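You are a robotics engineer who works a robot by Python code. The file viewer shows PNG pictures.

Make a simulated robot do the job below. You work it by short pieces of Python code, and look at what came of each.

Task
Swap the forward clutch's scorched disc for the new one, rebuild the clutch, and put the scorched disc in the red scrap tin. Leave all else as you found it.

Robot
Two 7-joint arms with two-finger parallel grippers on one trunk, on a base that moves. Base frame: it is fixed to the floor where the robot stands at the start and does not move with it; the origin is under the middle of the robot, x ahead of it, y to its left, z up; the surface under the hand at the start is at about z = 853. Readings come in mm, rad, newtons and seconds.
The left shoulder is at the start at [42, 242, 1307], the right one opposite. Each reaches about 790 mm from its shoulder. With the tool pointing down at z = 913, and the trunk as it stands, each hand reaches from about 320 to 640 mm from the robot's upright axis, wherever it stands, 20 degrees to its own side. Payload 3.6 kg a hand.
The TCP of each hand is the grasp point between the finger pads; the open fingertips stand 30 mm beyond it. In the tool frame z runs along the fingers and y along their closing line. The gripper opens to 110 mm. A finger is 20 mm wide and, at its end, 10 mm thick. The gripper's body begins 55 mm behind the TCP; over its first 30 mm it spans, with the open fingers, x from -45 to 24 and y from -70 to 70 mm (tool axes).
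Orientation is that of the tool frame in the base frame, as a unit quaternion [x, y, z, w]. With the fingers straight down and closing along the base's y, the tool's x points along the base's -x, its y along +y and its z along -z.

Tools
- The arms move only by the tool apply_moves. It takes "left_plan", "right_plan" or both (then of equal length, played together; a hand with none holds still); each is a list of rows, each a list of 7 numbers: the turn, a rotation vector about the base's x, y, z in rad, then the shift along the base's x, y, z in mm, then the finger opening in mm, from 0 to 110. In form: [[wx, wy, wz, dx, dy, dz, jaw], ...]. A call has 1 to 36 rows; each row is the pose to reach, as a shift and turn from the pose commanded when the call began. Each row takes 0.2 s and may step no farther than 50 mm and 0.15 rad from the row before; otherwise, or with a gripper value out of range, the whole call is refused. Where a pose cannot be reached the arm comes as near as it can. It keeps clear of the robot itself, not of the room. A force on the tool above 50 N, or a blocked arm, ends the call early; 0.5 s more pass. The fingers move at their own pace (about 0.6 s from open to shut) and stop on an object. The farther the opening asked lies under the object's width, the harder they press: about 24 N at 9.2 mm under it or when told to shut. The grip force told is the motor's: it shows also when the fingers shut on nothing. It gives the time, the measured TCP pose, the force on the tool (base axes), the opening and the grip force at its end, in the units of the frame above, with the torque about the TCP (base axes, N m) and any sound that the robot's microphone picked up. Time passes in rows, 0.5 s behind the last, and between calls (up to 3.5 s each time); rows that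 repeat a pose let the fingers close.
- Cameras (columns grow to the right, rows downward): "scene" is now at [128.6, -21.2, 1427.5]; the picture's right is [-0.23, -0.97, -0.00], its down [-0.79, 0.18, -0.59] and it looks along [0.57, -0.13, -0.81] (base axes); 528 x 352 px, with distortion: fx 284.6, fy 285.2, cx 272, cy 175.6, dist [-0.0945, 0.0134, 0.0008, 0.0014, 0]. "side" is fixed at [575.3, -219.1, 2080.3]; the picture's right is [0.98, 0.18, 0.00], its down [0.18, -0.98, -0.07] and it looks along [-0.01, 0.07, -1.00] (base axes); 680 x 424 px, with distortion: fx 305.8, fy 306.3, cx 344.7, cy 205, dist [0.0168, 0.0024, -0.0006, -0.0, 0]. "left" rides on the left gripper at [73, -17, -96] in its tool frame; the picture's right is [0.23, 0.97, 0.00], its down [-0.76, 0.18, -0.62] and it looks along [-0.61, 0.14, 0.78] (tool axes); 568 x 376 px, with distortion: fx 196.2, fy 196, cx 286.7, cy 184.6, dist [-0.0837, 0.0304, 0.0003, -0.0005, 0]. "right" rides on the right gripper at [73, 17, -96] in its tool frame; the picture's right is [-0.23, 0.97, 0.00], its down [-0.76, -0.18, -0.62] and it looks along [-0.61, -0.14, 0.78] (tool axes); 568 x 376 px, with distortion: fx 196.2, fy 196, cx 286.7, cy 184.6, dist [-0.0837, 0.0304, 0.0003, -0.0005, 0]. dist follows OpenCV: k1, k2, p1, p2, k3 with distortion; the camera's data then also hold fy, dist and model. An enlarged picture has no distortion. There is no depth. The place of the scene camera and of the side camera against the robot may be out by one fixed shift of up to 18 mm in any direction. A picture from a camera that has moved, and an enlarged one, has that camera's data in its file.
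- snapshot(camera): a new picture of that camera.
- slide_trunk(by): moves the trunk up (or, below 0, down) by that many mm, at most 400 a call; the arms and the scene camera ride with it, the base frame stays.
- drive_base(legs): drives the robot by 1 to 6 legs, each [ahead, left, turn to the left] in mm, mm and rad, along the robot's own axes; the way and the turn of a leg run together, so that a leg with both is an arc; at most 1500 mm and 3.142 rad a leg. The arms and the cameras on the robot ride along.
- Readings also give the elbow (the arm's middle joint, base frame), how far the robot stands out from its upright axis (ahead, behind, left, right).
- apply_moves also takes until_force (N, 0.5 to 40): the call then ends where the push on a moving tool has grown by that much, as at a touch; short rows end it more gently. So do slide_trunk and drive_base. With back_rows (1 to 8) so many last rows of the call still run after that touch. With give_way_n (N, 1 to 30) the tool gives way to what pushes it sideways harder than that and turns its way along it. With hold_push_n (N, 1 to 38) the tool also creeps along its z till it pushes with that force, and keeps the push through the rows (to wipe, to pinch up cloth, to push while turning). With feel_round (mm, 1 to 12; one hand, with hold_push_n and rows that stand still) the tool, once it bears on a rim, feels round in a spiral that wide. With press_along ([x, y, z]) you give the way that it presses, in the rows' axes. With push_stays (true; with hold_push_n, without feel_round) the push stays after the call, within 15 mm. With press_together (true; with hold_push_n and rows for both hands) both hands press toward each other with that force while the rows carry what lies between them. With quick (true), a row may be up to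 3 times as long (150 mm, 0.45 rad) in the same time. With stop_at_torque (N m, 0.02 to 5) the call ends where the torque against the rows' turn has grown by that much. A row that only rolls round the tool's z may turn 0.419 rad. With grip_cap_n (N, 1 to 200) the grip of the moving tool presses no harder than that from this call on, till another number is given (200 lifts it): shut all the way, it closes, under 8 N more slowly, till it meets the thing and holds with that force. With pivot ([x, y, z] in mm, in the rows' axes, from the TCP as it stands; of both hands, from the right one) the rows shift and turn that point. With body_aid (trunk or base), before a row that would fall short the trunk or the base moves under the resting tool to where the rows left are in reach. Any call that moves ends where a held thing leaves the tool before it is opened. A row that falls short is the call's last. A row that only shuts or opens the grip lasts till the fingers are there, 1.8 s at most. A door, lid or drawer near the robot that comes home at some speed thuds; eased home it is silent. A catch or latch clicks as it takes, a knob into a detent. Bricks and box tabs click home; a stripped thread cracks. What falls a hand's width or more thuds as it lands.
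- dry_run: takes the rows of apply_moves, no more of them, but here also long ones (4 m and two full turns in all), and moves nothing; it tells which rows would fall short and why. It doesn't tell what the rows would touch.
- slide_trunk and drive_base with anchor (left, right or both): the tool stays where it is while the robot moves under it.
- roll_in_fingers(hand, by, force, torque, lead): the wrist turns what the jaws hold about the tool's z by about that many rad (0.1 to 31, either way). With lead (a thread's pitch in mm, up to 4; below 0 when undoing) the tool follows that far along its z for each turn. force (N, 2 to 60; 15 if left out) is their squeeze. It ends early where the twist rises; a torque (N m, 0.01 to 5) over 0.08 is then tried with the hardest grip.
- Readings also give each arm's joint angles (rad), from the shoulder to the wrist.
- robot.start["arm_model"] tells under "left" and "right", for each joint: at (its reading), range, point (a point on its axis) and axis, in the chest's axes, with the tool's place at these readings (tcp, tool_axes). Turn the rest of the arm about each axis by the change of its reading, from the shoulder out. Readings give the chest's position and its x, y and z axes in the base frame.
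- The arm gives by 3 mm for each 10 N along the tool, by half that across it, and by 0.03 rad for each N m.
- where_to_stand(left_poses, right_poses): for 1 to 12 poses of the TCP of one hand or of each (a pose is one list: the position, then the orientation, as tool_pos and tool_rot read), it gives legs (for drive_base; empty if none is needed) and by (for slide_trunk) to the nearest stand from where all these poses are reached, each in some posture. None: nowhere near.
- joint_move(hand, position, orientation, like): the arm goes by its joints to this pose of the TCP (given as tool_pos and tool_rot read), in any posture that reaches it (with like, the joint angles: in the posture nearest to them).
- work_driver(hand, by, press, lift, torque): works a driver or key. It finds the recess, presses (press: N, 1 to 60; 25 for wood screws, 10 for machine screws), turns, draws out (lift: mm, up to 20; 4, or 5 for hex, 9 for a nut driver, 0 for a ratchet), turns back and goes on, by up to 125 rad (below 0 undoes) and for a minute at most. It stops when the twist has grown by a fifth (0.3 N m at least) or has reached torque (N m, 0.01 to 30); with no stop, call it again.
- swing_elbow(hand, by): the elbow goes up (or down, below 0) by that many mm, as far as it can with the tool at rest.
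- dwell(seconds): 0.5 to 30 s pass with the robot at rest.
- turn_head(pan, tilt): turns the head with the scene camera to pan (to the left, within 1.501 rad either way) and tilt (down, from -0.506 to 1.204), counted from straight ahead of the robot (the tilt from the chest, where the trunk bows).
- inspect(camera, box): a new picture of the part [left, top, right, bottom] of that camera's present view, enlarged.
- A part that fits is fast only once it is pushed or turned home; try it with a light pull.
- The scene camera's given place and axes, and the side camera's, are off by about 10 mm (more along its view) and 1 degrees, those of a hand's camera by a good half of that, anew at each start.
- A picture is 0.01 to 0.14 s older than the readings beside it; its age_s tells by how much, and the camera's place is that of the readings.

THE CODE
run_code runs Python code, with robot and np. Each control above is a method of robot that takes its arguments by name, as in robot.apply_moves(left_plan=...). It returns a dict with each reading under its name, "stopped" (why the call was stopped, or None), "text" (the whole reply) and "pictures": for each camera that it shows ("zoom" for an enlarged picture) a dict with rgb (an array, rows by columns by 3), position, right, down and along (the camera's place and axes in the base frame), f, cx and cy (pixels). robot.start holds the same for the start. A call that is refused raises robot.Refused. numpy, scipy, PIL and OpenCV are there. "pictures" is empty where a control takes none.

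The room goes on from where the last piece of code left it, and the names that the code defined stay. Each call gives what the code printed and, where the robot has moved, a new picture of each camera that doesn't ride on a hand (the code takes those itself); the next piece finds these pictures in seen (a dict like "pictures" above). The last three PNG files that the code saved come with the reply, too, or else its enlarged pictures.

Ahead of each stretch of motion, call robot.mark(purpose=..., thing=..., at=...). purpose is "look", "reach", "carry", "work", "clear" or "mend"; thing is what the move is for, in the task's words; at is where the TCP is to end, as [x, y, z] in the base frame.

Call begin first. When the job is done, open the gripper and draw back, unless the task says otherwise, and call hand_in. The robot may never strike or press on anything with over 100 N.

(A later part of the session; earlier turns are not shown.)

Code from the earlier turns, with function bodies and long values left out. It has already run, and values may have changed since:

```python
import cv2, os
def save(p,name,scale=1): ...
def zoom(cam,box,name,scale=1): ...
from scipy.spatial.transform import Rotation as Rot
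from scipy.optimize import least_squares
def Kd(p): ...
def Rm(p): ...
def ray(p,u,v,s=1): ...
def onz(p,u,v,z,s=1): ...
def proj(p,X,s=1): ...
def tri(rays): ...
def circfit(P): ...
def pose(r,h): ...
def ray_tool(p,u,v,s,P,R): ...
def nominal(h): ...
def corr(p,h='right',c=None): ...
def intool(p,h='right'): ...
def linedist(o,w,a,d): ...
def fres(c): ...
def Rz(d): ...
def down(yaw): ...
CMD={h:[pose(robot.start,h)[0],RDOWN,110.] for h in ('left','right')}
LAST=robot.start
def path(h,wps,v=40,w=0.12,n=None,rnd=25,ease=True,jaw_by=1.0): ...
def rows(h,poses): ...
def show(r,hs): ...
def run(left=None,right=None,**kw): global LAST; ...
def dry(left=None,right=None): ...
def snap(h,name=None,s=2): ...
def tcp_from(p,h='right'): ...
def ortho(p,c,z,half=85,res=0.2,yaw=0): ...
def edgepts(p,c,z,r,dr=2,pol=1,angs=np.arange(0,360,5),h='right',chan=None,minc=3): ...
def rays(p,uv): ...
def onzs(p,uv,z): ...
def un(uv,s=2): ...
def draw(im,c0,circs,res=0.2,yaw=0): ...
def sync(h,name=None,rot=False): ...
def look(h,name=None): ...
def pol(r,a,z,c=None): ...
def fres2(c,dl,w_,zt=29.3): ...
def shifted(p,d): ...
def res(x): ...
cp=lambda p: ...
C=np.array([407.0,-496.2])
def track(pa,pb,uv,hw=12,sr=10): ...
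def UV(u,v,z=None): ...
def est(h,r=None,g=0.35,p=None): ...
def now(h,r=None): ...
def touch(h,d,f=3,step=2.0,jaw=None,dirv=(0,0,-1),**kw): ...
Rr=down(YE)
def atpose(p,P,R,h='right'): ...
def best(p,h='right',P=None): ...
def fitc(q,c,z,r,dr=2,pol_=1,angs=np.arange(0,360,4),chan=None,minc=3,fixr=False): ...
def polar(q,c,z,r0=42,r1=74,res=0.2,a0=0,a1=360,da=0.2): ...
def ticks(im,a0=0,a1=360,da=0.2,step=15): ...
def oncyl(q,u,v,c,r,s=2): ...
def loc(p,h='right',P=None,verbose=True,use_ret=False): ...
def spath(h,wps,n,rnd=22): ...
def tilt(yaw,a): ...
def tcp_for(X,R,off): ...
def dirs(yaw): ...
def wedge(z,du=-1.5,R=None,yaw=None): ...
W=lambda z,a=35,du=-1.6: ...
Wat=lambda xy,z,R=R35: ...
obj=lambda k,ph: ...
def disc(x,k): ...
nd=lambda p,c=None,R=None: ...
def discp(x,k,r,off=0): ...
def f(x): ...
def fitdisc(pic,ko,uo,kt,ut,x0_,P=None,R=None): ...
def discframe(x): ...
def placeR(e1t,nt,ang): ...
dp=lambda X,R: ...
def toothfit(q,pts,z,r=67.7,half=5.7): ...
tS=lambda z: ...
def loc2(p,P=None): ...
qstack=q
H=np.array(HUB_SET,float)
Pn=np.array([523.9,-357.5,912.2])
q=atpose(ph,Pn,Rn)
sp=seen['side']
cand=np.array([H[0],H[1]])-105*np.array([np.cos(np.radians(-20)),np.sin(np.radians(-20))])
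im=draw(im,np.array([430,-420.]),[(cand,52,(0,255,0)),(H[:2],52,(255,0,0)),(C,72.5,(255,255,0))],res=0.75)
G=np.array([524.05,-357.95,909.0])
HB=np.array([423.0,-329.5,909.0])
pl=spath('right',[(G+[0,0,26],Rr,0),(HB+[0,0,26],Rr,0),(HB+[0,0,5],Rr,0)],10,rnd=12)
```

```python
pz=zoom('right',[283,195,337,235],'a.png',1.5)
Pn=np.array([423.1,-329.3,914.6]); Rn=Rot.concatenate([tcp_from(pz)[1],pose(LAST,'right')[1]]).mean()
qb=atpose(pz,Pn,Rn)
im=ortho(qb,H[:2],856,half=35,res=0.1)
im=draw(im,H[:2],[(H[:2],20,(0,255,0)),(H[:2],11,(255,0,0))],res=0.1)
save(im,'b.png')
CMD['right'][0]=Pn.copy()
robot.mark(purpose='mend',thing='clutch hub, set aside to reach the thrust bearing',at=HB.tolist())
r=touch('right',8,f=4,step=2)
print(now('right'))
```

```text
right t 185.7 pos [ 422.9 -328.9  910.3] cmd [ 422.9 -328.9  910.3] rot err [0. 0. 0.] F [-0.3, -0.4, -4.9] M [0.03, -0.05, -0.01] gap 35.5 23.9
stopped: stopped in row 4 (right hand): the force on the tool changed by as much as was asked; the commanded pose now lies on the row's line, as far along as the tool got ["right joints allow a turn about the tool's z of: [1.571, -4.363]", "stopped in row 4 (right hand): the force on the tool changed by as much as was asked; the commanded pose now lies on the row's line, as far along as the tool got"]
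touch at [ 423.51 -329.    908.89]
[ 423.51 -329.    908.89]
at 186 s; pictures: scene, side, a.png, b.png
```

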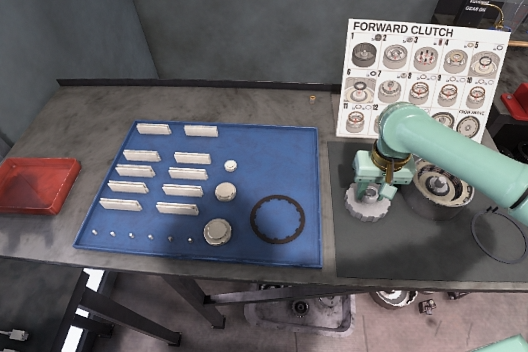

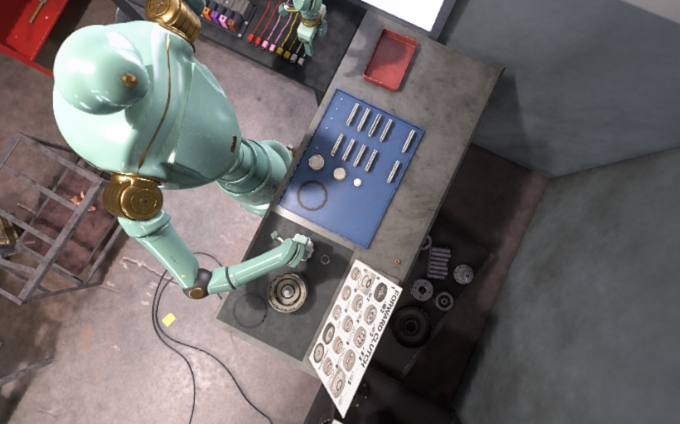

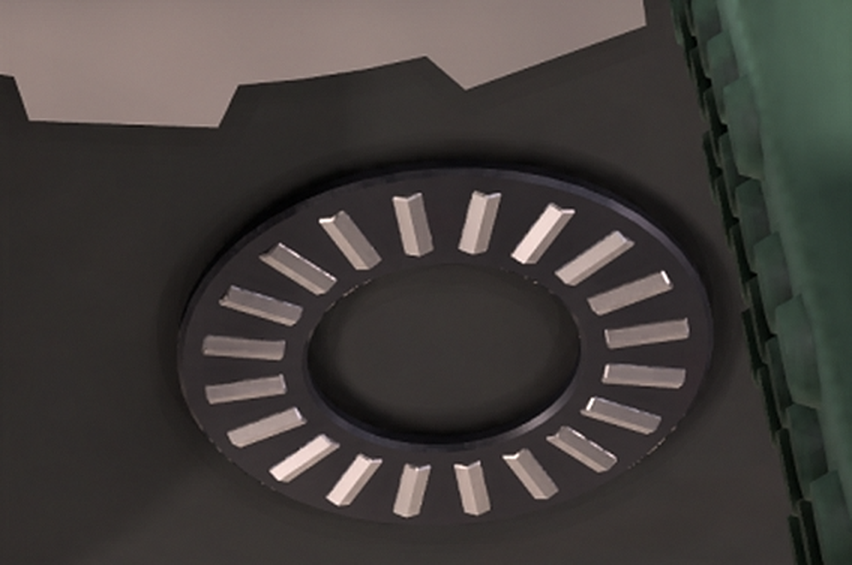

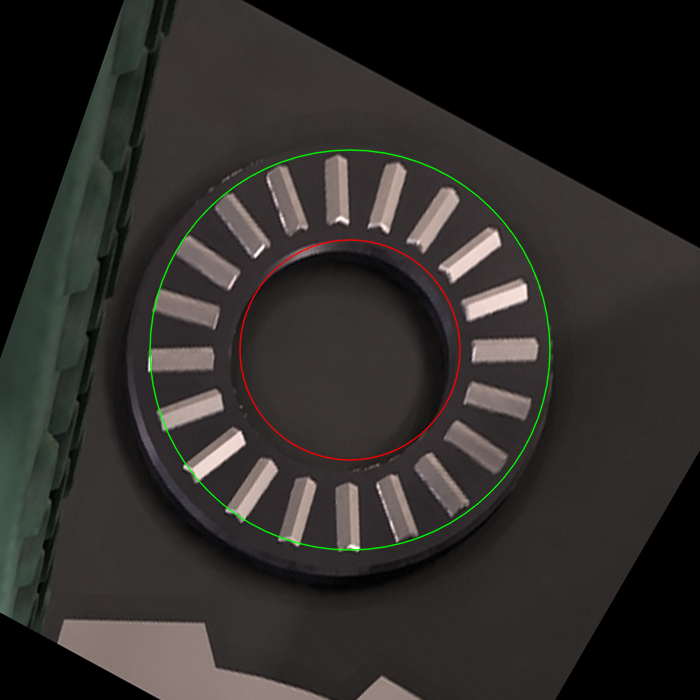

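```python
HB=np.array([423.2,-329.2,908.9])
CMD['right']=[HB.copy(),Rr,0.0]
B=np.array([523.8,-357.5])
robot.mark(purpose='reach',thing='thrust bearing',at=[B[0],B[1],883.4])
pl=[(HB+[0,0,-0.3],Rr,42.),(HB+[0,0,-0.3],Rr,54.)]
CMD0=list(CMD['right']); CMD['right']=[HB+[0,0,-0.3],Rr,54.]
d=(B-HB[:2])/np.linalg.norm(B-HB[:2])
pl+=spath('right',[(np.r_[HB[:2]+d*6,920],Rr,54),(np.r_[HB[:2]+d*85,920],Rr,54),(np.r_[B,903],Rr,54),(np.r_[B,890],Rr,54)],9,rnd=10)
CMD['right']=CMD0
for x in pl: print(np.round(x[0],1),x[2])
r=run(right=pl)
pz=zoom('right',[220,90,350,190],'a.png',1.5)
Pn=now('right'); print(Pn)
Rn=Rot.concatenate([tcp_from(pz)[1],pose(LAST,'right')[1]]).mean()
qb=atpose(pz,Pn,Rn)
im=ortho(qb,B,855.5,half=35,res=0.1)
im=draw(im,B,[(B,21,(0,255,0)),(B,11,(255,0,0))],res=0.1)
save(im,'b.png')
```

```text
[ 423.2 -329.2  908.6] 42.0
[ 423.2 -329.2  908.6] 54.0
[ 426.4 -330.1  914.7] 54.0
[ 435.1 -332.6  919.5] 54.0
[ 450.2 -336.8  920. ] 54.0
[ 469.4 -342.2  920. ] 54.0
[ 489.6 -347.9  920. ] 54.0
[ 507.6 -352.9  916.6] 54.0
[ 519.  -356.2  906.7] 54.0
[ 523.7 -357.5  896.9] 54.0
[ 523.8 -357.5  890. ] 54.0
right t 188.8 pos [ 522.5 -357.4  890.8] cmd [ 523.8 -357.5  890. ] rot err [-0.1   0.13  0.06] F [0.6, 0.3, 0.0] M [0.0, 0.0, -0.02] gap 53.8 0.0
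stopped: None ["right joints allow a turn about the tool's z of: [1.92, -4.014]"]
[ 523.42 -357.45  889.86]
at 189 s; pictures: scene, side, a.png, b.png
```

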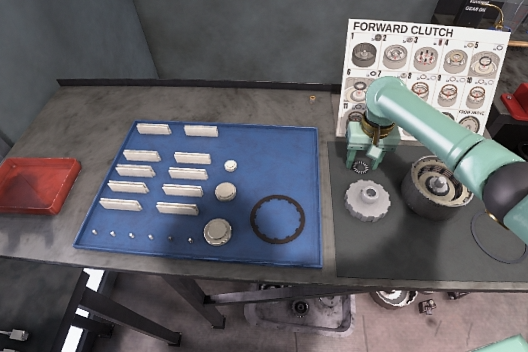

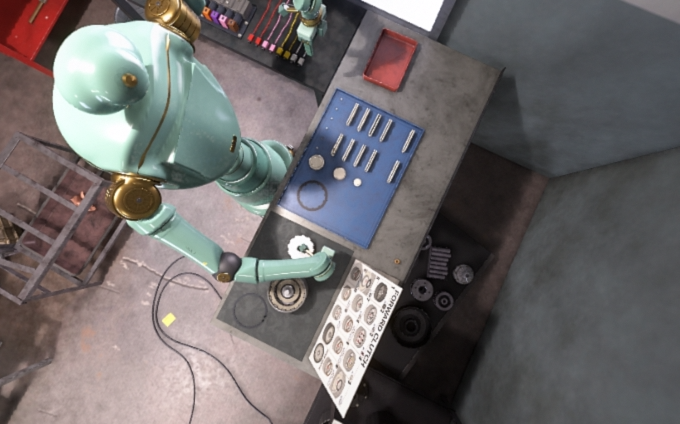

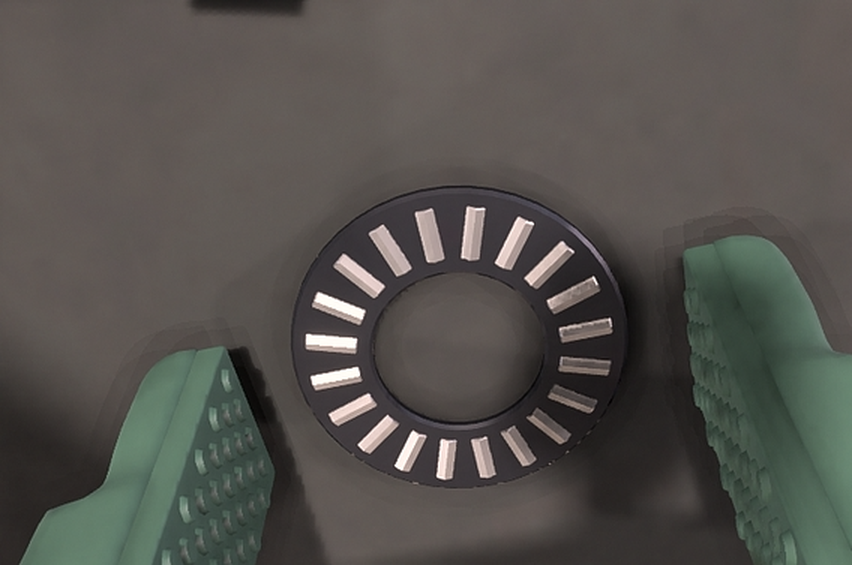

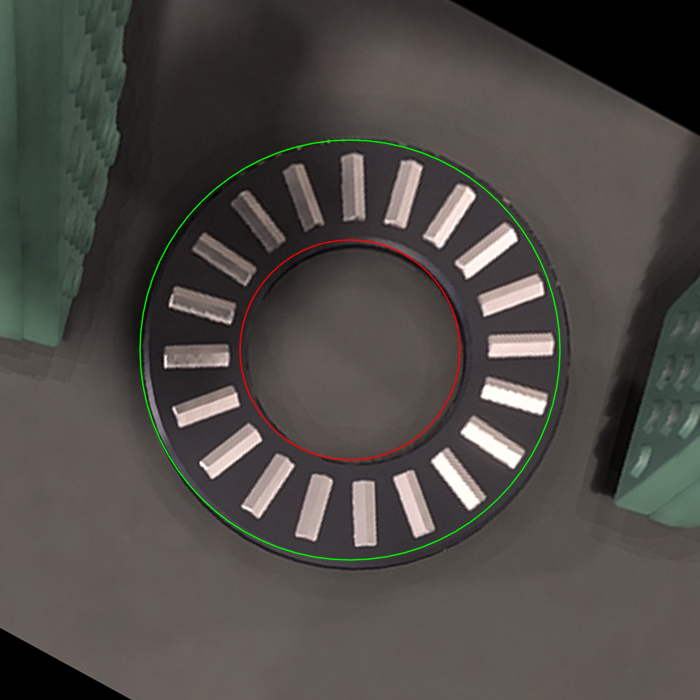

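```python
CMD['right'][0]=Pn.copy()
T=np.array([523.8,-358.3])
pl=[(np.r_[T,z],Rr,50.) for z in (888,886,884.5,883.3,882.3,881.3)]
r=run(right=pl,until_force=2.5)
Pt=now('right'); print(Pt)
pz=zoom('right',[220,90,350,190],'a.png',1.5)
```

```text
right t 190.8 pos [ 522.9 -358.4  883.7] cmd [ 522.9 -358.4  883.7] rot err [0. 0. 0.] F [-1.2, 0.1, 1.1] M [0.03, 0.02, 0.0] gap 49.6 0.0
stopped: stopped in row 6 (right hand): the force on the tool changed by as much as was asked; the commanded pose now lies on the row's line, as far along as the tool got ["right joints allow a turn about the tool's z of: [1.92, -4.014]", "stopped in row 6 (right hand): the force on the tool changed by as much as was asked; the commanded pose now lies on the row's line, as far along as the tool got"]
[ 523.1  -359.    883.24]
at 191 s; pictures: scene, side, a.png
```

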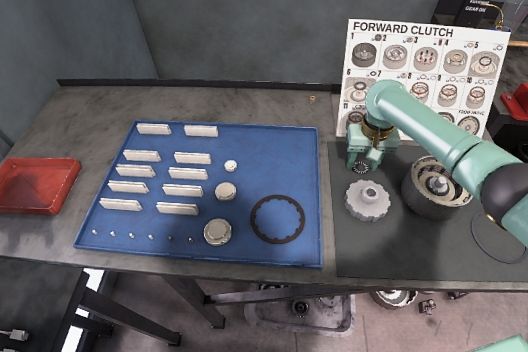

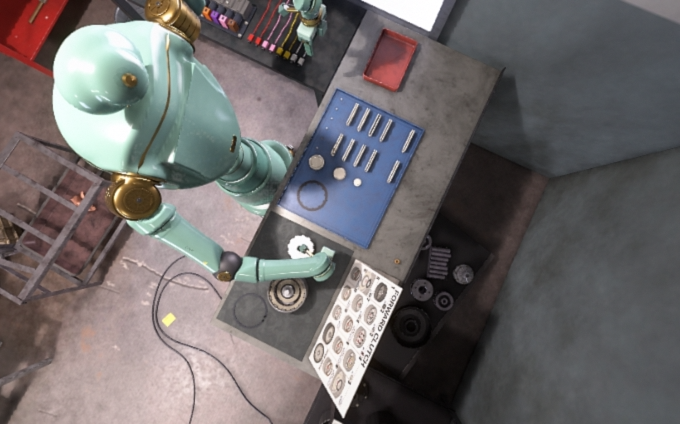

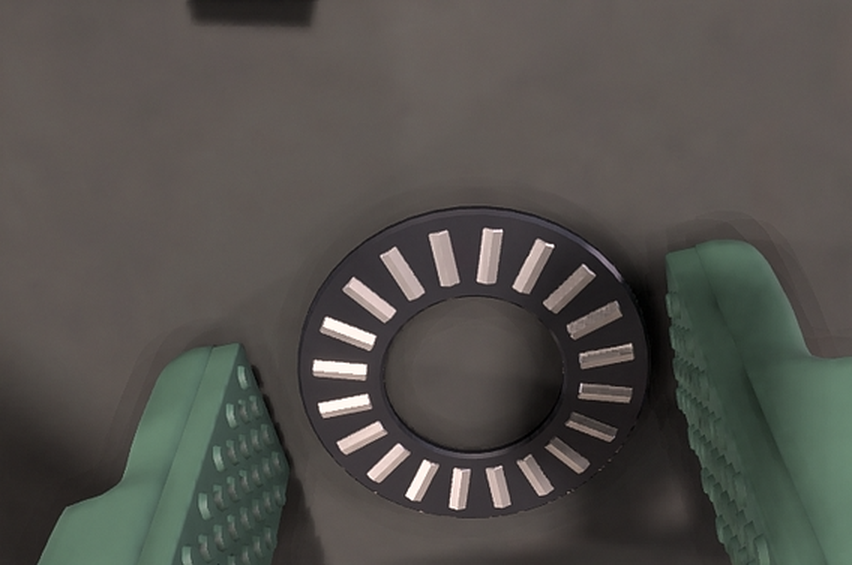

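```python
CMD['right']=[np.array([523.3,-358.8,883.0]),Rr,50.]
G=CMD['right'][0]+[0.2,0.2,0.25]
r=run(right=[(G,Rr,45.),(G,Rr,41.),(G,Rr,36.5),(G,Rr,36.5)])
pz=zoom('right',[220,90,350,190],'a.png',1.5)
```

```text
right t 192.0 pos [ 523.4 -358.6  883.8] cmd [ 523.5  -358.6   883.25] rot err [0.03 0.23 0.06] F [-0.2, -0.1, 1.4] M [0.02, 0.0, -0.02] gap 42.0 12.9
stopped: None ["right joints allow a turn about the tool's z of: [1.92, -4.014]"]
at 192 s; pictures: scene, side, a.png
```

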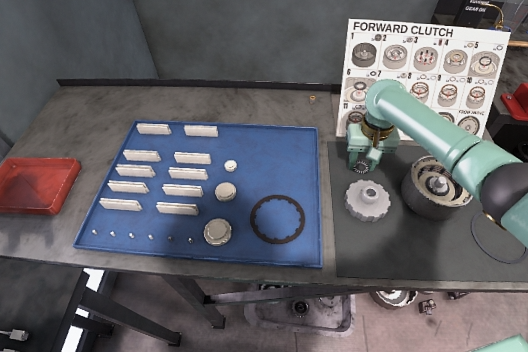

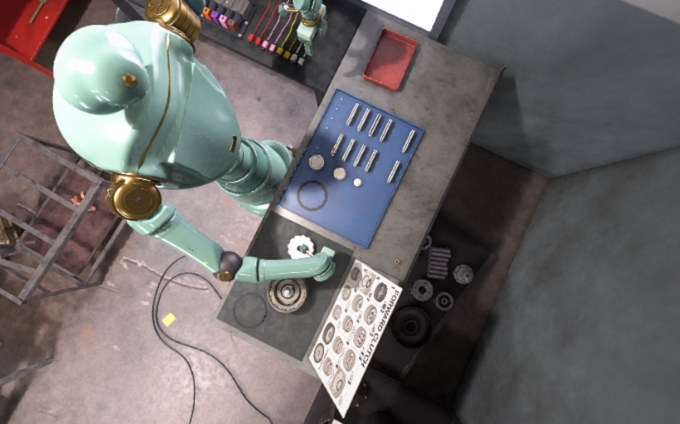

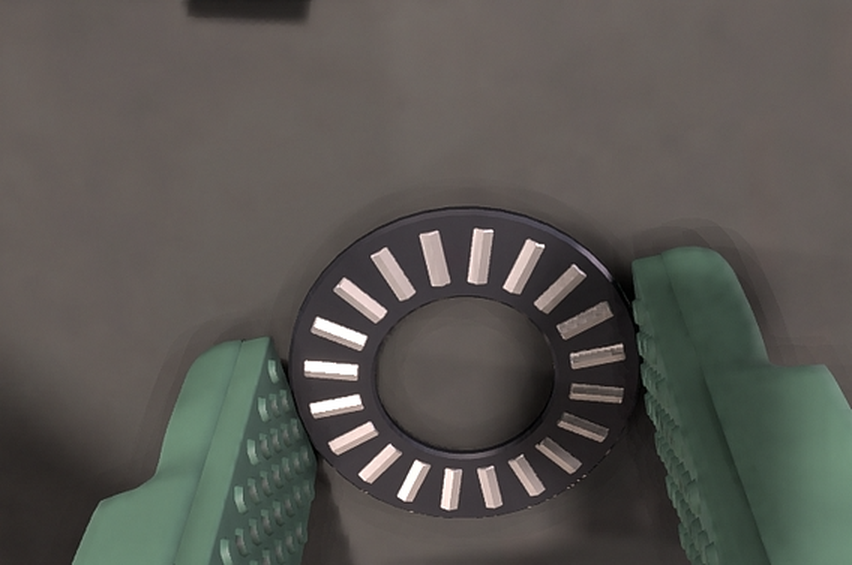

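```python
pb0=pz
robot.mark(purpose='carry',thing='thrust bearing',at=[C[0],C[1],926])
J=36.5
pl=spath('right',[(G+[0,0,45],Rr,J),(np.r_[G[:2]*0.7+C*0.3,966],Rr,J),(np.r_[C,966],Rr,J),(np.r_[C,949],Rr,J)],13,rnd=16)
for x in pl: print(np.round(x[0],1),x[2])
r=run(right=pl)
pz=zoom('right',[220,90,350,190],'a.png',1.5)
p=zoom('right',[150,30,430,235],'b.png',1.5)
P,q=loc(p); print(now('right'))
```

```text
[ 523.5 -358.6  891.2] 36.5
[ 523.5 -358.6  904.2] 36.5
[ 522.5 -359.8  921.3] 36.5
[ 515.1 -368.5  937.3] 36.5
[ 501.9 -384.1  951.6] 36.5
[ 486.4 -402.4  964.1] 36.5
[ 469.4 -422.5  966. ] 36.5
[ 451.4 -443.8  966. ] 36.5
[ 435.3 -462.8  966. ] 36.5
[ 421.1 -479.5  966. ] 36.5
[ 411.3 -491.1  963.3] 36.5
[ 407.  -496.2  957. ] 36.5
[ 407.  -496.2  949. ] 36.5
right t 195.1 pos [ 407.2 -495.5  947. ] cmd [ 407.  -496.2  949. ] rot err [0.03 0.23 0.06] F [-0.4, -0.2, 0.2] M [-0.01, -0.02, -0.03] gap 42.0 12.9
stopped: None ["right joints allow a turn about the tool's z of: [1.92, -4.014]"]
loc [ 407.11 -495.54  947.24] n 137 med 0.12
[ 407.55 -495.25  947.33]
at 195 s; pictures: scene, side, a.png, b.png
```

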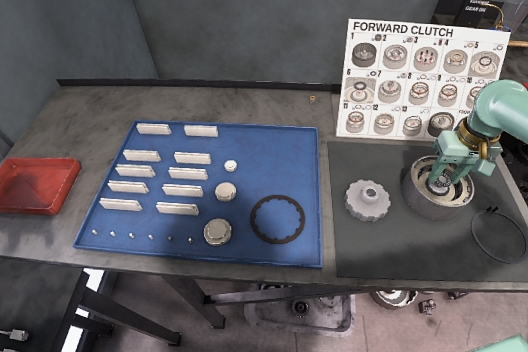

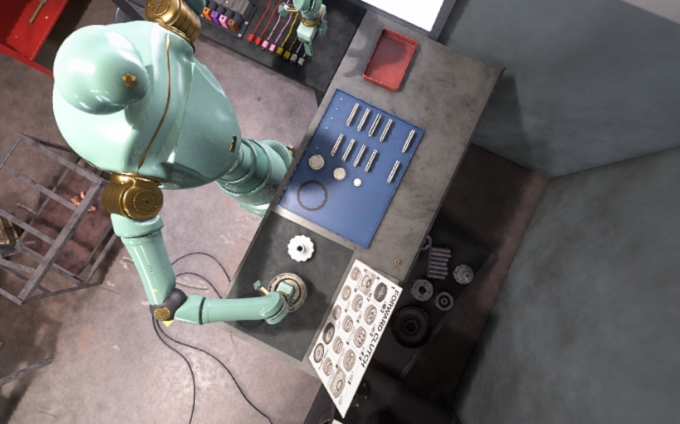

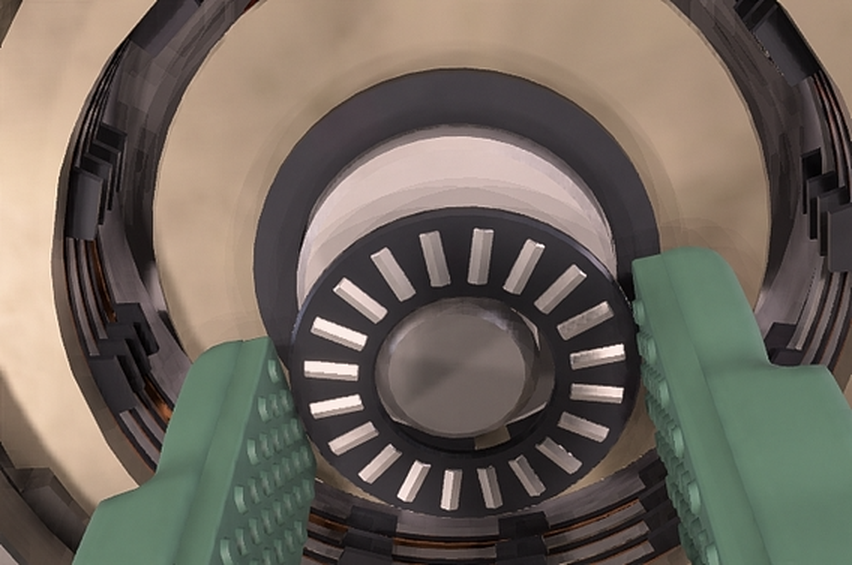

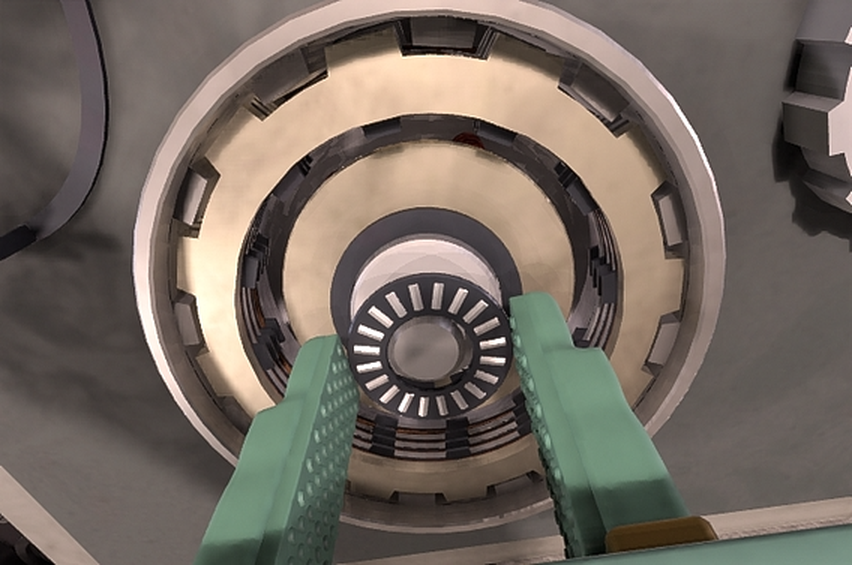

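```python
Rn=Rot.concatenate([tcp_from(pz)[1],tcp_from(p)[1],pose(LAST,'right')[1]]).mean()
qz=atpose(pz,P,Rn)
zb=P[2]-883.2+855.6
im=ortho(qz,C,zb,half=28,res=0.08)
im=draw(im,C,[(C,21,(0,255,0)),(C,11,(255,0,0))],res=0.08); save(im,'a.png')
im=ortho(qz,C,913,half=28,res=0.08)
im=draw(im,C,[(C,8.5,(0,255,0)),(C,10,(255,0,0))],res=0.08); save(im,'b.png')
# rollers' centroid
g=cv2.cvtColor(ortho(qz,C,zb+0.3,half=28,res=0.08),cv2.COLOR_RGB2GRAY)
n,lab,st,cen=cv2.connectedComponentsWithStats((g>95).astype('u1'))
pts=np.array([[C[0]+(350-c[1]-.5)*0.08,C[1]+(350-c[0]-.5)*0.08] for s,c in zip(st,cen) if 1000<s[4]<3000])
pts=pts[np.abs(np.linalg.norm(pts-C,axis=1)-16)<2.5]
print(len(pts),circfit(pts))
```

```text
20 (array([ 407.69, -495.72]), np.float64(16.46337284553734), np.float64(0.37782473996524857))
at 195 s; pictures: a.png, b.png
```

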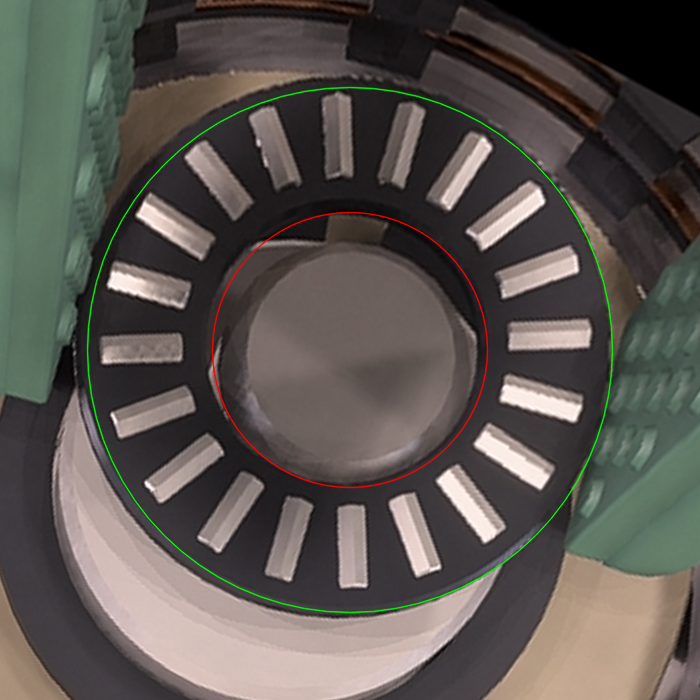

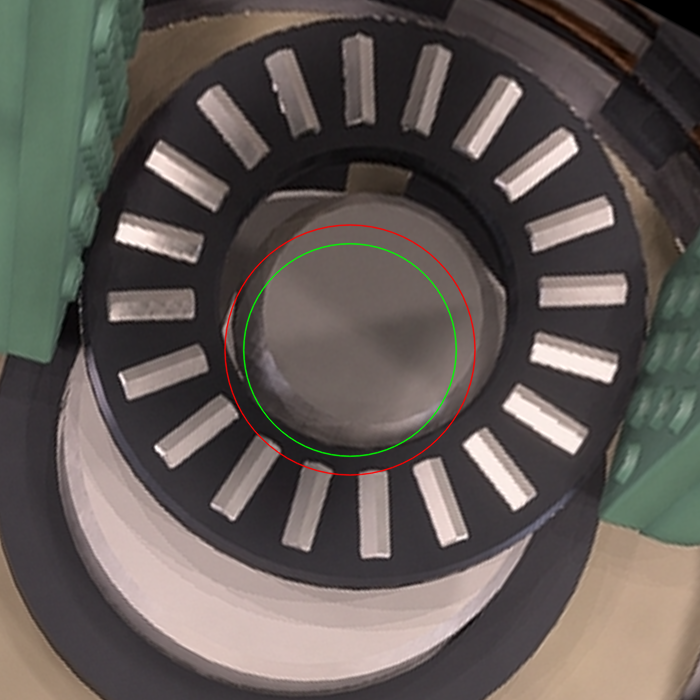

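```python
CMD['right'][0]=P.copy()
T=P[:2]+[-0.55,-0.5]
pl=[(np.r_[T,z],Rr,J) for z in np.r_[946,np.arange(943,921,-2.5)]]
r=run(right=pl,until_force=2.5)
pz=zoom('right',[220,90,350,190],'a.png',1.5)
p=zoom('right',[150,30,430,235],'b.png',1.5)
P,q=loc(p); print(now('right'))
```

```text
right t 197.6 pos [ 408.1 -494.9  928.4] cmd [ 408.1 -494.9  928.4] rot err [0. 0. 0.] F [-0.5, -0.7, 1.3] M [0.04, 0.01, 0.02] gap 42.0 12.6
stopped: stopped in row 10 (right hand): the force on the tool changed by as much as was asked; the commanded pose now lies on the row's line, as far along as the tool got ["right joints allow a turn about the tool's z of: [2.094, -3.84]", "stopped in row 10 (right hand): the force on the tool changed by as much as was asked; the commanded pose now lies on the row's line, as far along as the tool got"]
loc [ 407.14 -496.16  928.62] n 109 med 0.1
[ 407.72 -495.41  928.12]
at 198 s; pictures: scene, side, a.png, b.png
```

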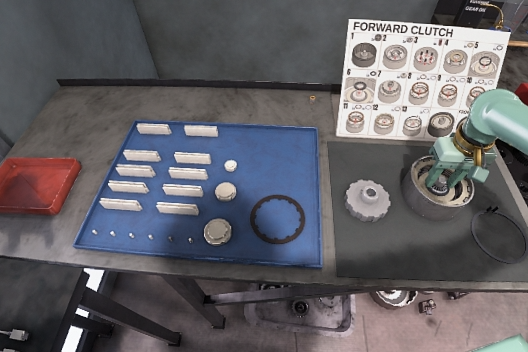

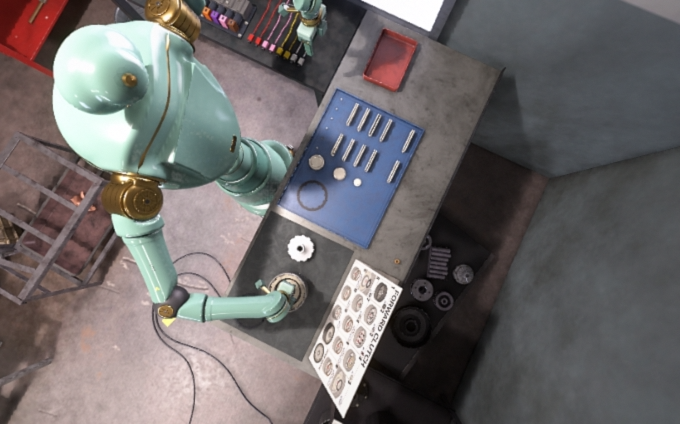

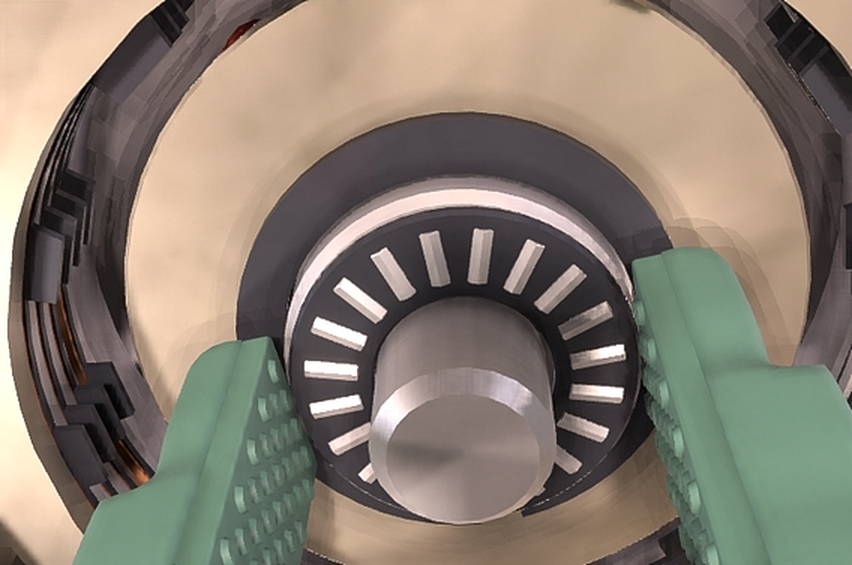

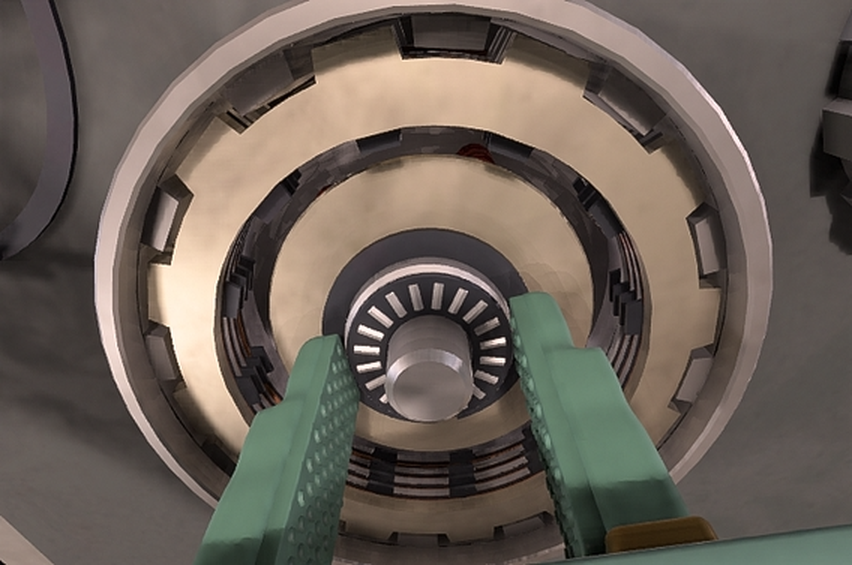

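```python
CMD['right']=[P.copy(),Rr,J]
robot.mark(purpose='clear',thing='thrust bearing',at=[C[0],C[1],960])
r=run(right=[(P,Rr,46.),(P+[0,0,0.5],Rr,52.)])
pz=zoom('right',[220,90,350,190],'a.png',1.5)
robot.mark(purpose='reach',thing='clutch hub',at=HB.tolist())
pl=spath('right',[(np.r_[P[:2],966],Rr,52),(np.r_[HB[0]-3,HB[1]-35,966],Rr,52),(np.r_[HB[:2],948],Rr,52),(HB+[0,0,3],Rr,52)],13,rnd=14)
for x in pl: print(np.round(x[0],1),x[2])
r=run(right=pl)
ph=zoom('right',[150,30,430,235],'b.png',1.5)
Pn=now('right'); print(Pn)
Rn=Rot.concatenate([tcp_from(ph)[1],pose(LAST,'right')[1]]).mean()
q=atpose(ph,Pn,Rn)
GA=np.array([a+d for a in np.arange(104.4,260,30) for d in (-4,-2,0,2,4)]+[a+d for a in (-45.6,-15.6,14.4) for d in (-4,-2,0,2,4)])
print(fitc(q,HB[:2],876.2,47.8,dr=2,pol_=-1,angs=GA))
print(fitc(q,HB[:2],898.0,11.0,dr=2,pol_=1))
zs=zoom('scene',[395,145,485,225],'c.png',1.5)
```

```text
right t 198.3 pos [ 406.7 -496.9  929.3] cmd [ 407.14 -496.16  929.12] rot err [0.05 0.34 0.06] F [0.8, -0.1, 0.0] M [0.02, -0.01, -0.03] gap 51.9 0.1
stopped: None ["right joints allow a turn about the tool's z of: [2.094, -3.84]"]
[ 407.1 -496.2  936.1] 52.0
[ 407.1 -496.2  949. ] 52.0
[ 407.5 -492.3  962.1] 52.0
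[ 409.3 -474.4  966. ] 52.0
[ 411.6 -450.6  966. ] 52.0
[ 414.3 -423.8  966. ] 52.0
[ 416.8 -398.   966. ] 52.0
[ 419.5 -371.4  965.5] 52.0
[ 421.5 -349.3  958.3] 52.0
[ 422.9 -333.   946.4] 52.0
[ 423.2 -329.2  931.8] 52.0
[ 423.2 -329.2  918.9] 52.0
[ 423.2 -329.2  911.9] 52.0
right t 201.3 pos [ 420.3 -330.6  911.1] cmd [ 423.2 -329.2  911.9] rot err [0.03 0.23 0.06] F [0.5, 1.0, -0.1] M [-0.01, -0.01, 0.01] gap 51.9 0.0
stopped: None ["right joints allow a turn about the tool's z of: [1.571, -4.363]"]
[ 421.5  -330.15  910.74]
(array([ 421.37, -328.77,   47.81]), 36, 0.06)
(array([ 421.57, -329.18,   10.93]), 90, 0.05)
at 201 s; pictures: scene, side, a.png, b.png, c.png
```

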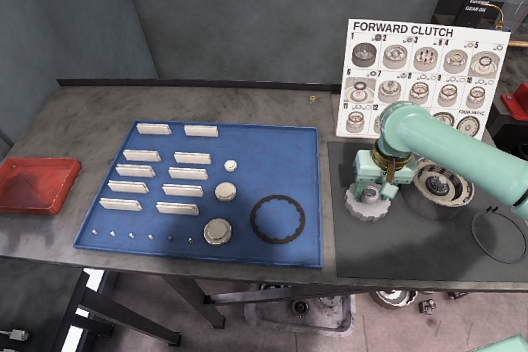

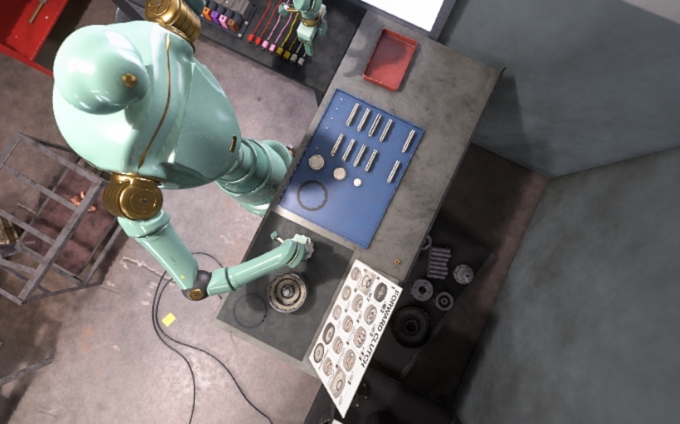

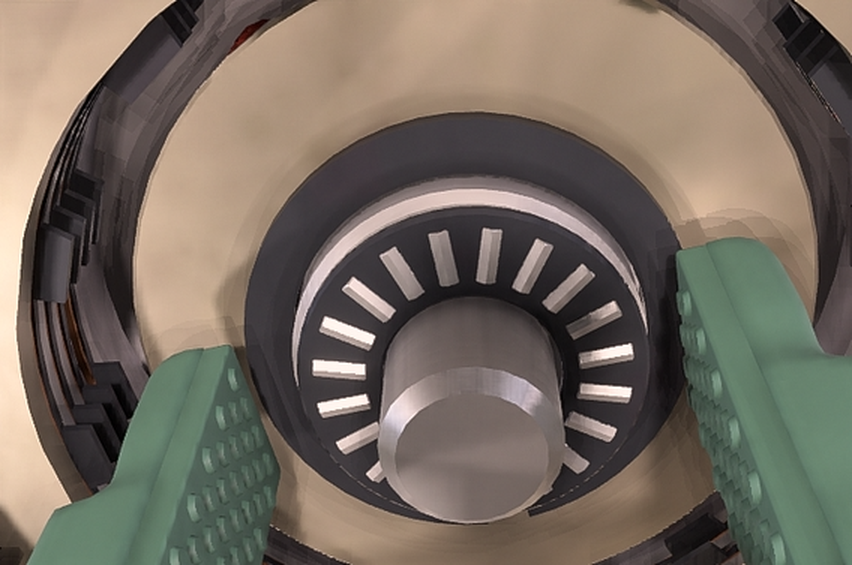

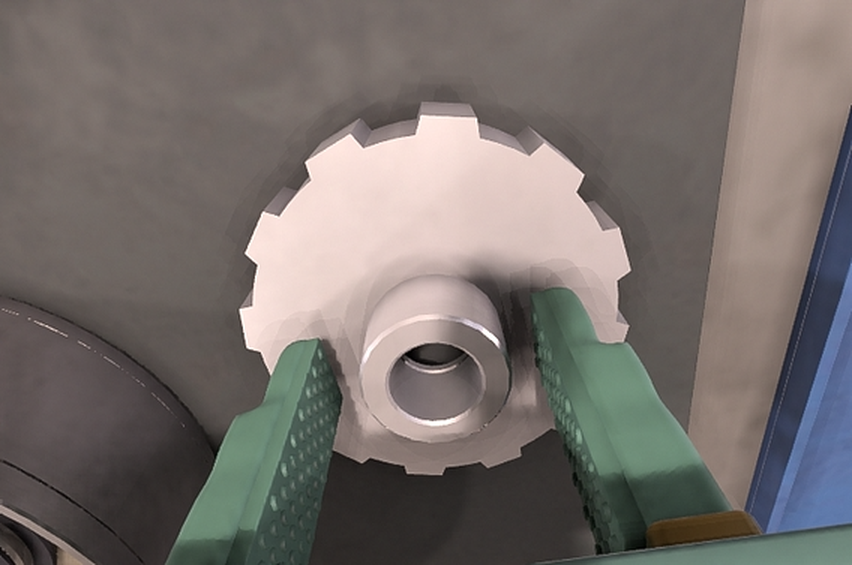

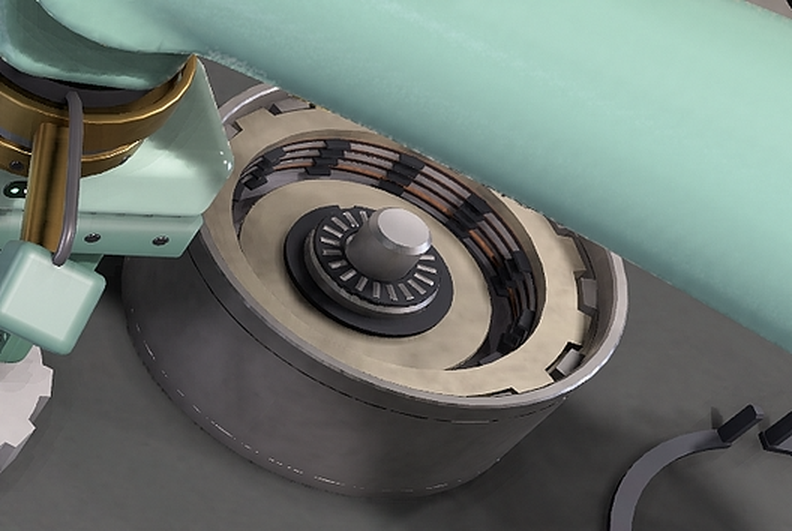

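```python
CMD['right']=[Pn.copy(),Rr,52.0]
G=np.array([421.5,-329.05,909.0])
r=run(right=[(G+[0,0,0.6],Rr,46.),(G,Rr,40.),(G,Rr,0.),(G,Rr,0.)])
gap=[v for k,v in r.items() if k.startswith('right') and 'open' in k]; print(gap)
if 34<gap[0]<37.5:
    robot.mark(purpose='carry',thing='clutch hub',at=[C[0],C[1],939.2])
    pl=spath('right',[(G+[0,0,50],Rr,0),(np.r_[G[:2]*0.85+C*0.15,992],Rr,0),(np.r_[C,992],Rr,0),(np.r_[C,970],Rr,0)],14,rnd=14)
    for x in pl: print(np.round(x[0],1),x[2])
    r=run(right=pl)
    p=zoom('right',[150,30,430,235],'a.png',2)
    P,q=loc(p); print(now('right'))
```

```text
right t 202.5 pos [ 423.  -328.4  910.7] cmd [ 421.5  -329.05  909.  ] rot err [0.03 0.23 0.17] F [-1.0, -1.0, 0.0] M [0.08, -0.09, 0.04] gap 35.5 24.0
stopped: None ["right joints allow a turn about the tool's z of: [1.571, -4.363]"]
[]
Traceback (most recent call last):
  File "code95", line 5, in <module>
    if 34<gap[0]<37.5:
          ~~~^^^
IndexError: list index out of range
at 203 s; pictures: scene, side
```

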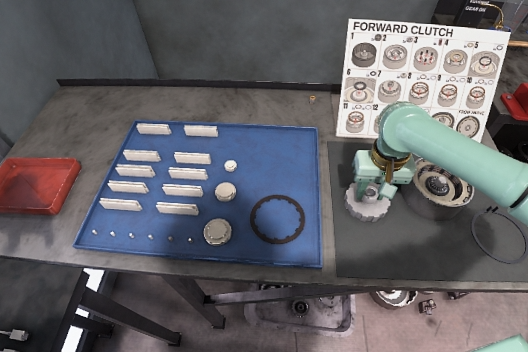

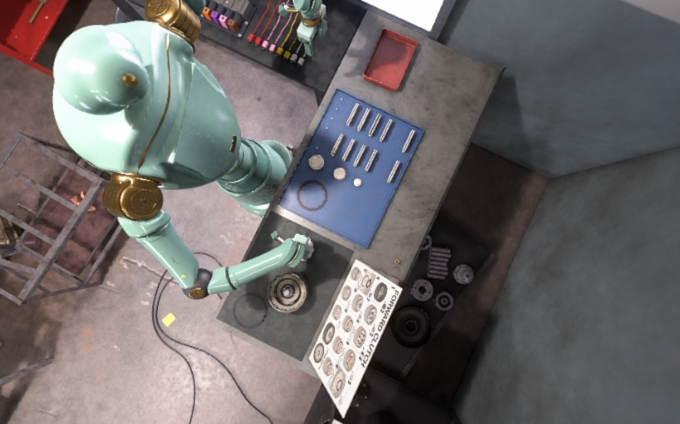

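```python
print([k for k in r.keys()])
CMD['right'][0]=np.array([422.6,-328.6,909.3]); G=CMD['right'][0].copy()
robot.mark(purpose='carry',thing='clutch hub',at=[C[0],C[1],939.2])
pl=spath('right',[(G+[0,0,50],Rr,0),(np.r_[G[:2]*0.85+C*0.15,992],Rr,0),(np.r_[C,992],Rr,0),(np.r_[C,971],Rr,0)],14,rnd=14)
for x in pl: print(np.round(x[0],1),x[2])
r=run(right=pl)
p=zoom('right',[150,30,430,235],'a.png',2)
P,q=loc(p); print(now('right'))
```

```text
['stopped', 'text', 't', 'left_tool_pos', 'left_tool_rot', 'left_ft_force', 'left_mean force', 'left_moment', 'left_finger_gap', 'left_finger_force', 'left_joint angles', 'left_elbow', 'right_tool_pos', 'right_tool_rot', 'right_ft_force', 'right_mean force', 'right_moment', 'right_finger_gap', 'right_finger_force', 'right_joint angles', 'right_elbow', "right joints allow a turn about the tool's z of", 'trunk travel left (down, up)', 'robot x, y, heading', 'stands out', 'chest position', 'chest axes', 'head pan, tilt', 'pictures']
[ 422.6 -328.6  916.3] 0.0
[ 422.6 -328.6  928.3] 0.0
[ 422.6 -328.6  944.2] 0.0
[ 422.3 -332.3  961.9] 0.0
[ 421.1 -344.9  980.5] 0.0
[ 419.3 -364.3  991.7] 0.0
[ 416.9 -390.   992. ] 0.0
[ 414.5 -415.8  992. ] 0.0
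[ 412.2 -440.6  992. ] 0.0
[ 410.  -463.5  992. ] 0.0
[ 408.3 -482.3  992. ] 0.0
[ 407.3 -493.2  987. ] 0.0
[ 407.  -496.2  978. ] 0.0
[ 407.  -496.2  971. ] 0.0
right t 205.7 pos [ 406.7 -496.7  969.9] cmd [ 407.  -496.2  971. ] rot err [0.03 0.23 0.06] F [-0.7, 0.3, -5.4] M [-0.01, 0.02, 0.0] gap 35.5 24.4
stopped: None ["right joints allow a turn about the tool's z of: [1.92, -4.014]"]
loc [ 407.1  -497.48  971.25] n 133 med 0.11
[ 406.61 -496.43  970.88]
at 206 s; pictures: scene, side, a.png
```

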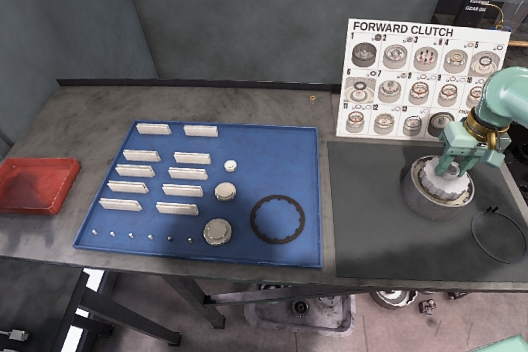

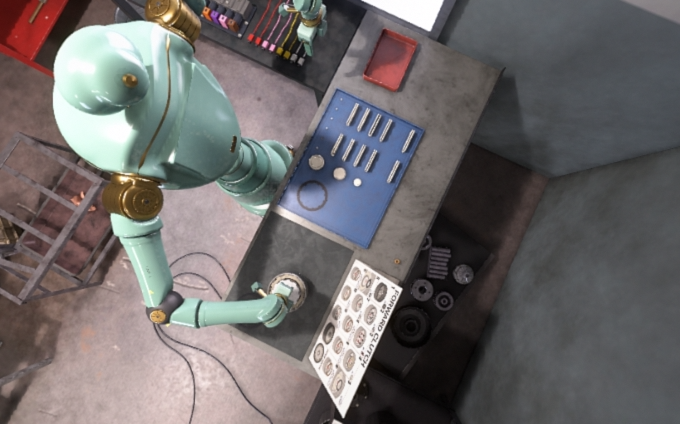

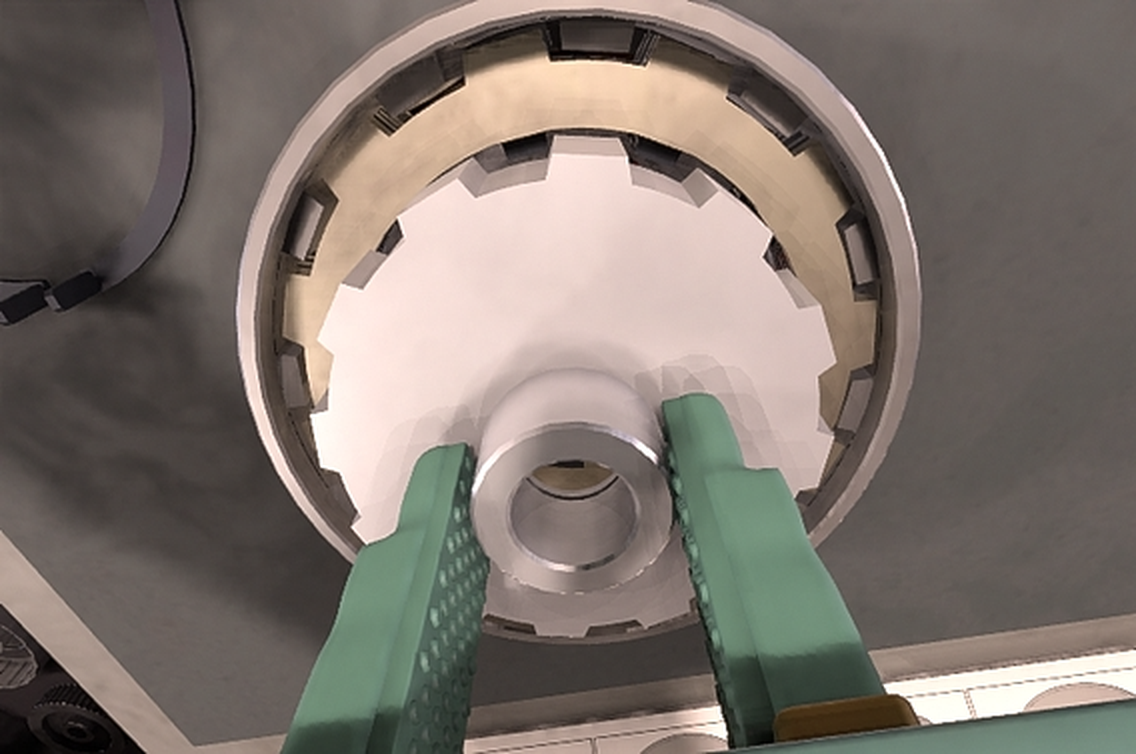

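```python
def hubfit(q,P):
    z0=P[2]-33.2
    uvA=edgepts(q,P[:2],z0,47.8,2,-1,GA,h=None,minc=3)
    uvB=edgepts(q,P[:2],z0+21.8,11.0,2,1,np.arange(0,360,4),h=None,minc=3)
    def f(x):
        return np.r_[np.linalg.norm(onzs(q,uvA,x[2])[:,:2]-x[:2],axis=1)-47.85,np.linalg.norm(onzs(q,uvB,x[2]+21.8)[:,:2]-x[:2],axis=1)-10.95]
    s=least_squares(f,[P[0],P[1],z0],loss='cauchy',f_scale=0.2)
    return s.x,np.median(np.abs(s.fun))
hx,e=hubfit(q,P); print(hx,e,'offset',hx-P)
im1=ticks(polar(q,hx[:2],hx[2],r0=42,r1=58,a0=60,a1=270),60,270)
im2=ticks(polar(qstack,C,901.3,r0=42,r1=58,a0=60,a1=270),60,270)
im3=ticks(polar(qstack,C,901.3,r0=42,r1=58,a0=-105,a1=105),-105,105)
im4=ticks(polar(qstack,C,888.5,r0=42,r1=58,a0=-105,a1=105),-105,105)
save(np.vstack([im1,im2,im3,im4]),'b.png',1.4)
```

```text
[ 406.   -497.35  938.47] 0.14757052905510193 offset [ -1.09   0.13 -32.79]
at 206 s; pictures: b.png
```

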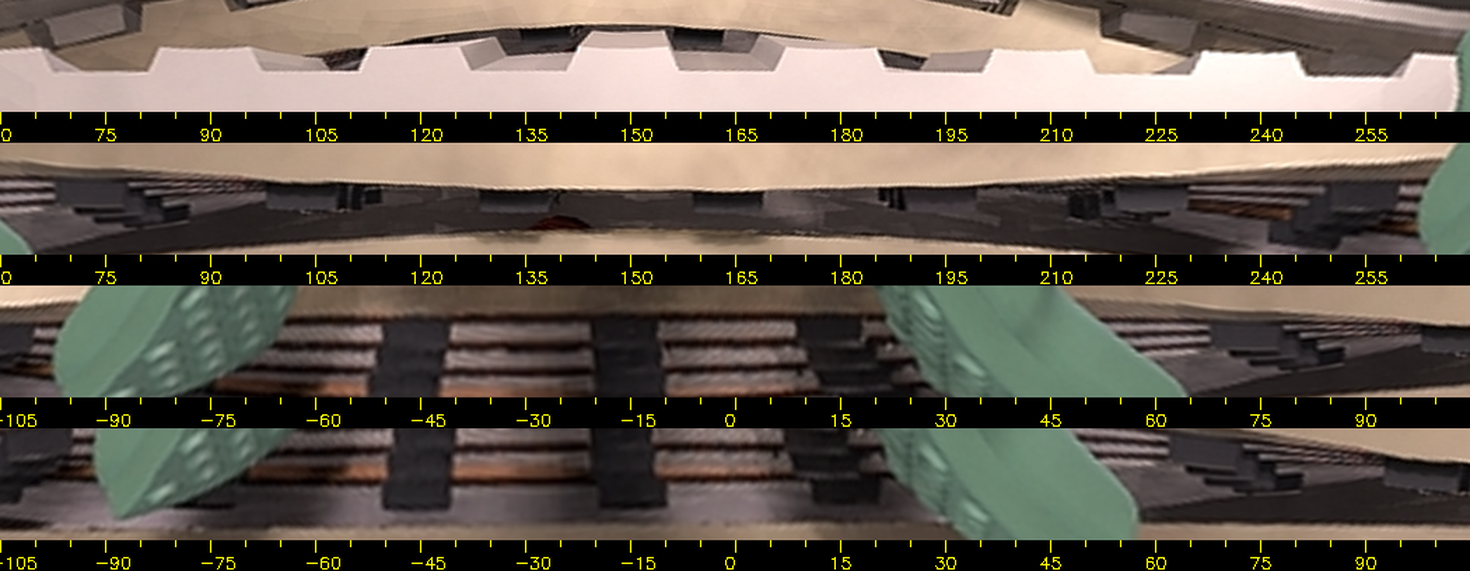

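```python
CMD['right'][0]=P.copy()
T=P[:2]+[1.05,1.1]
pl=[(np.r_[P[:2]+[0.7,0.7],969.5],Rr,0.),(np.r_[T,967],Rr,0.)]+[(np.r_[T,z],Rr,0.) for z in np.arange(965,936,-2.0)]
r=run(right=pl,until_force=7)
p=zoom('right',[150,30,430,235],'a.png',2)
P,q=loc(p); print(now('right')); print(hubfit(q,P))
```

```text
right t 208.1 pos [ 407.3 -494.6  959.1] cmd [ 407.3 -494.6  959.1] rot err [0. 0. 0.] F [-2.7, -1.2, -4.2] M [0.03, 0.03, 0.02] gap 35.5 23.5
stopped: stopped in row 9 (right hand): the force on the tool changed by as much as was asked; the commanded pose now lies on the row's line, as far along as the tool got ["right joints allow a turn about the tool's z of: [1.92, -4.014]", "stopped in row 9 (right hand): the force on the tool changed by as much as was asked; the commanded pose now lies on the row's line, as far along as the tool got"]
loc [ 408.61 -495.87  959.26] n 132 med 0.14
[ 408.36 -495.1   958.28]
(array([ 407.56, -495.67,  926.59]), np.float64(0.1920338570679263))
at 208 s; pictures: scene, side, a.png
```

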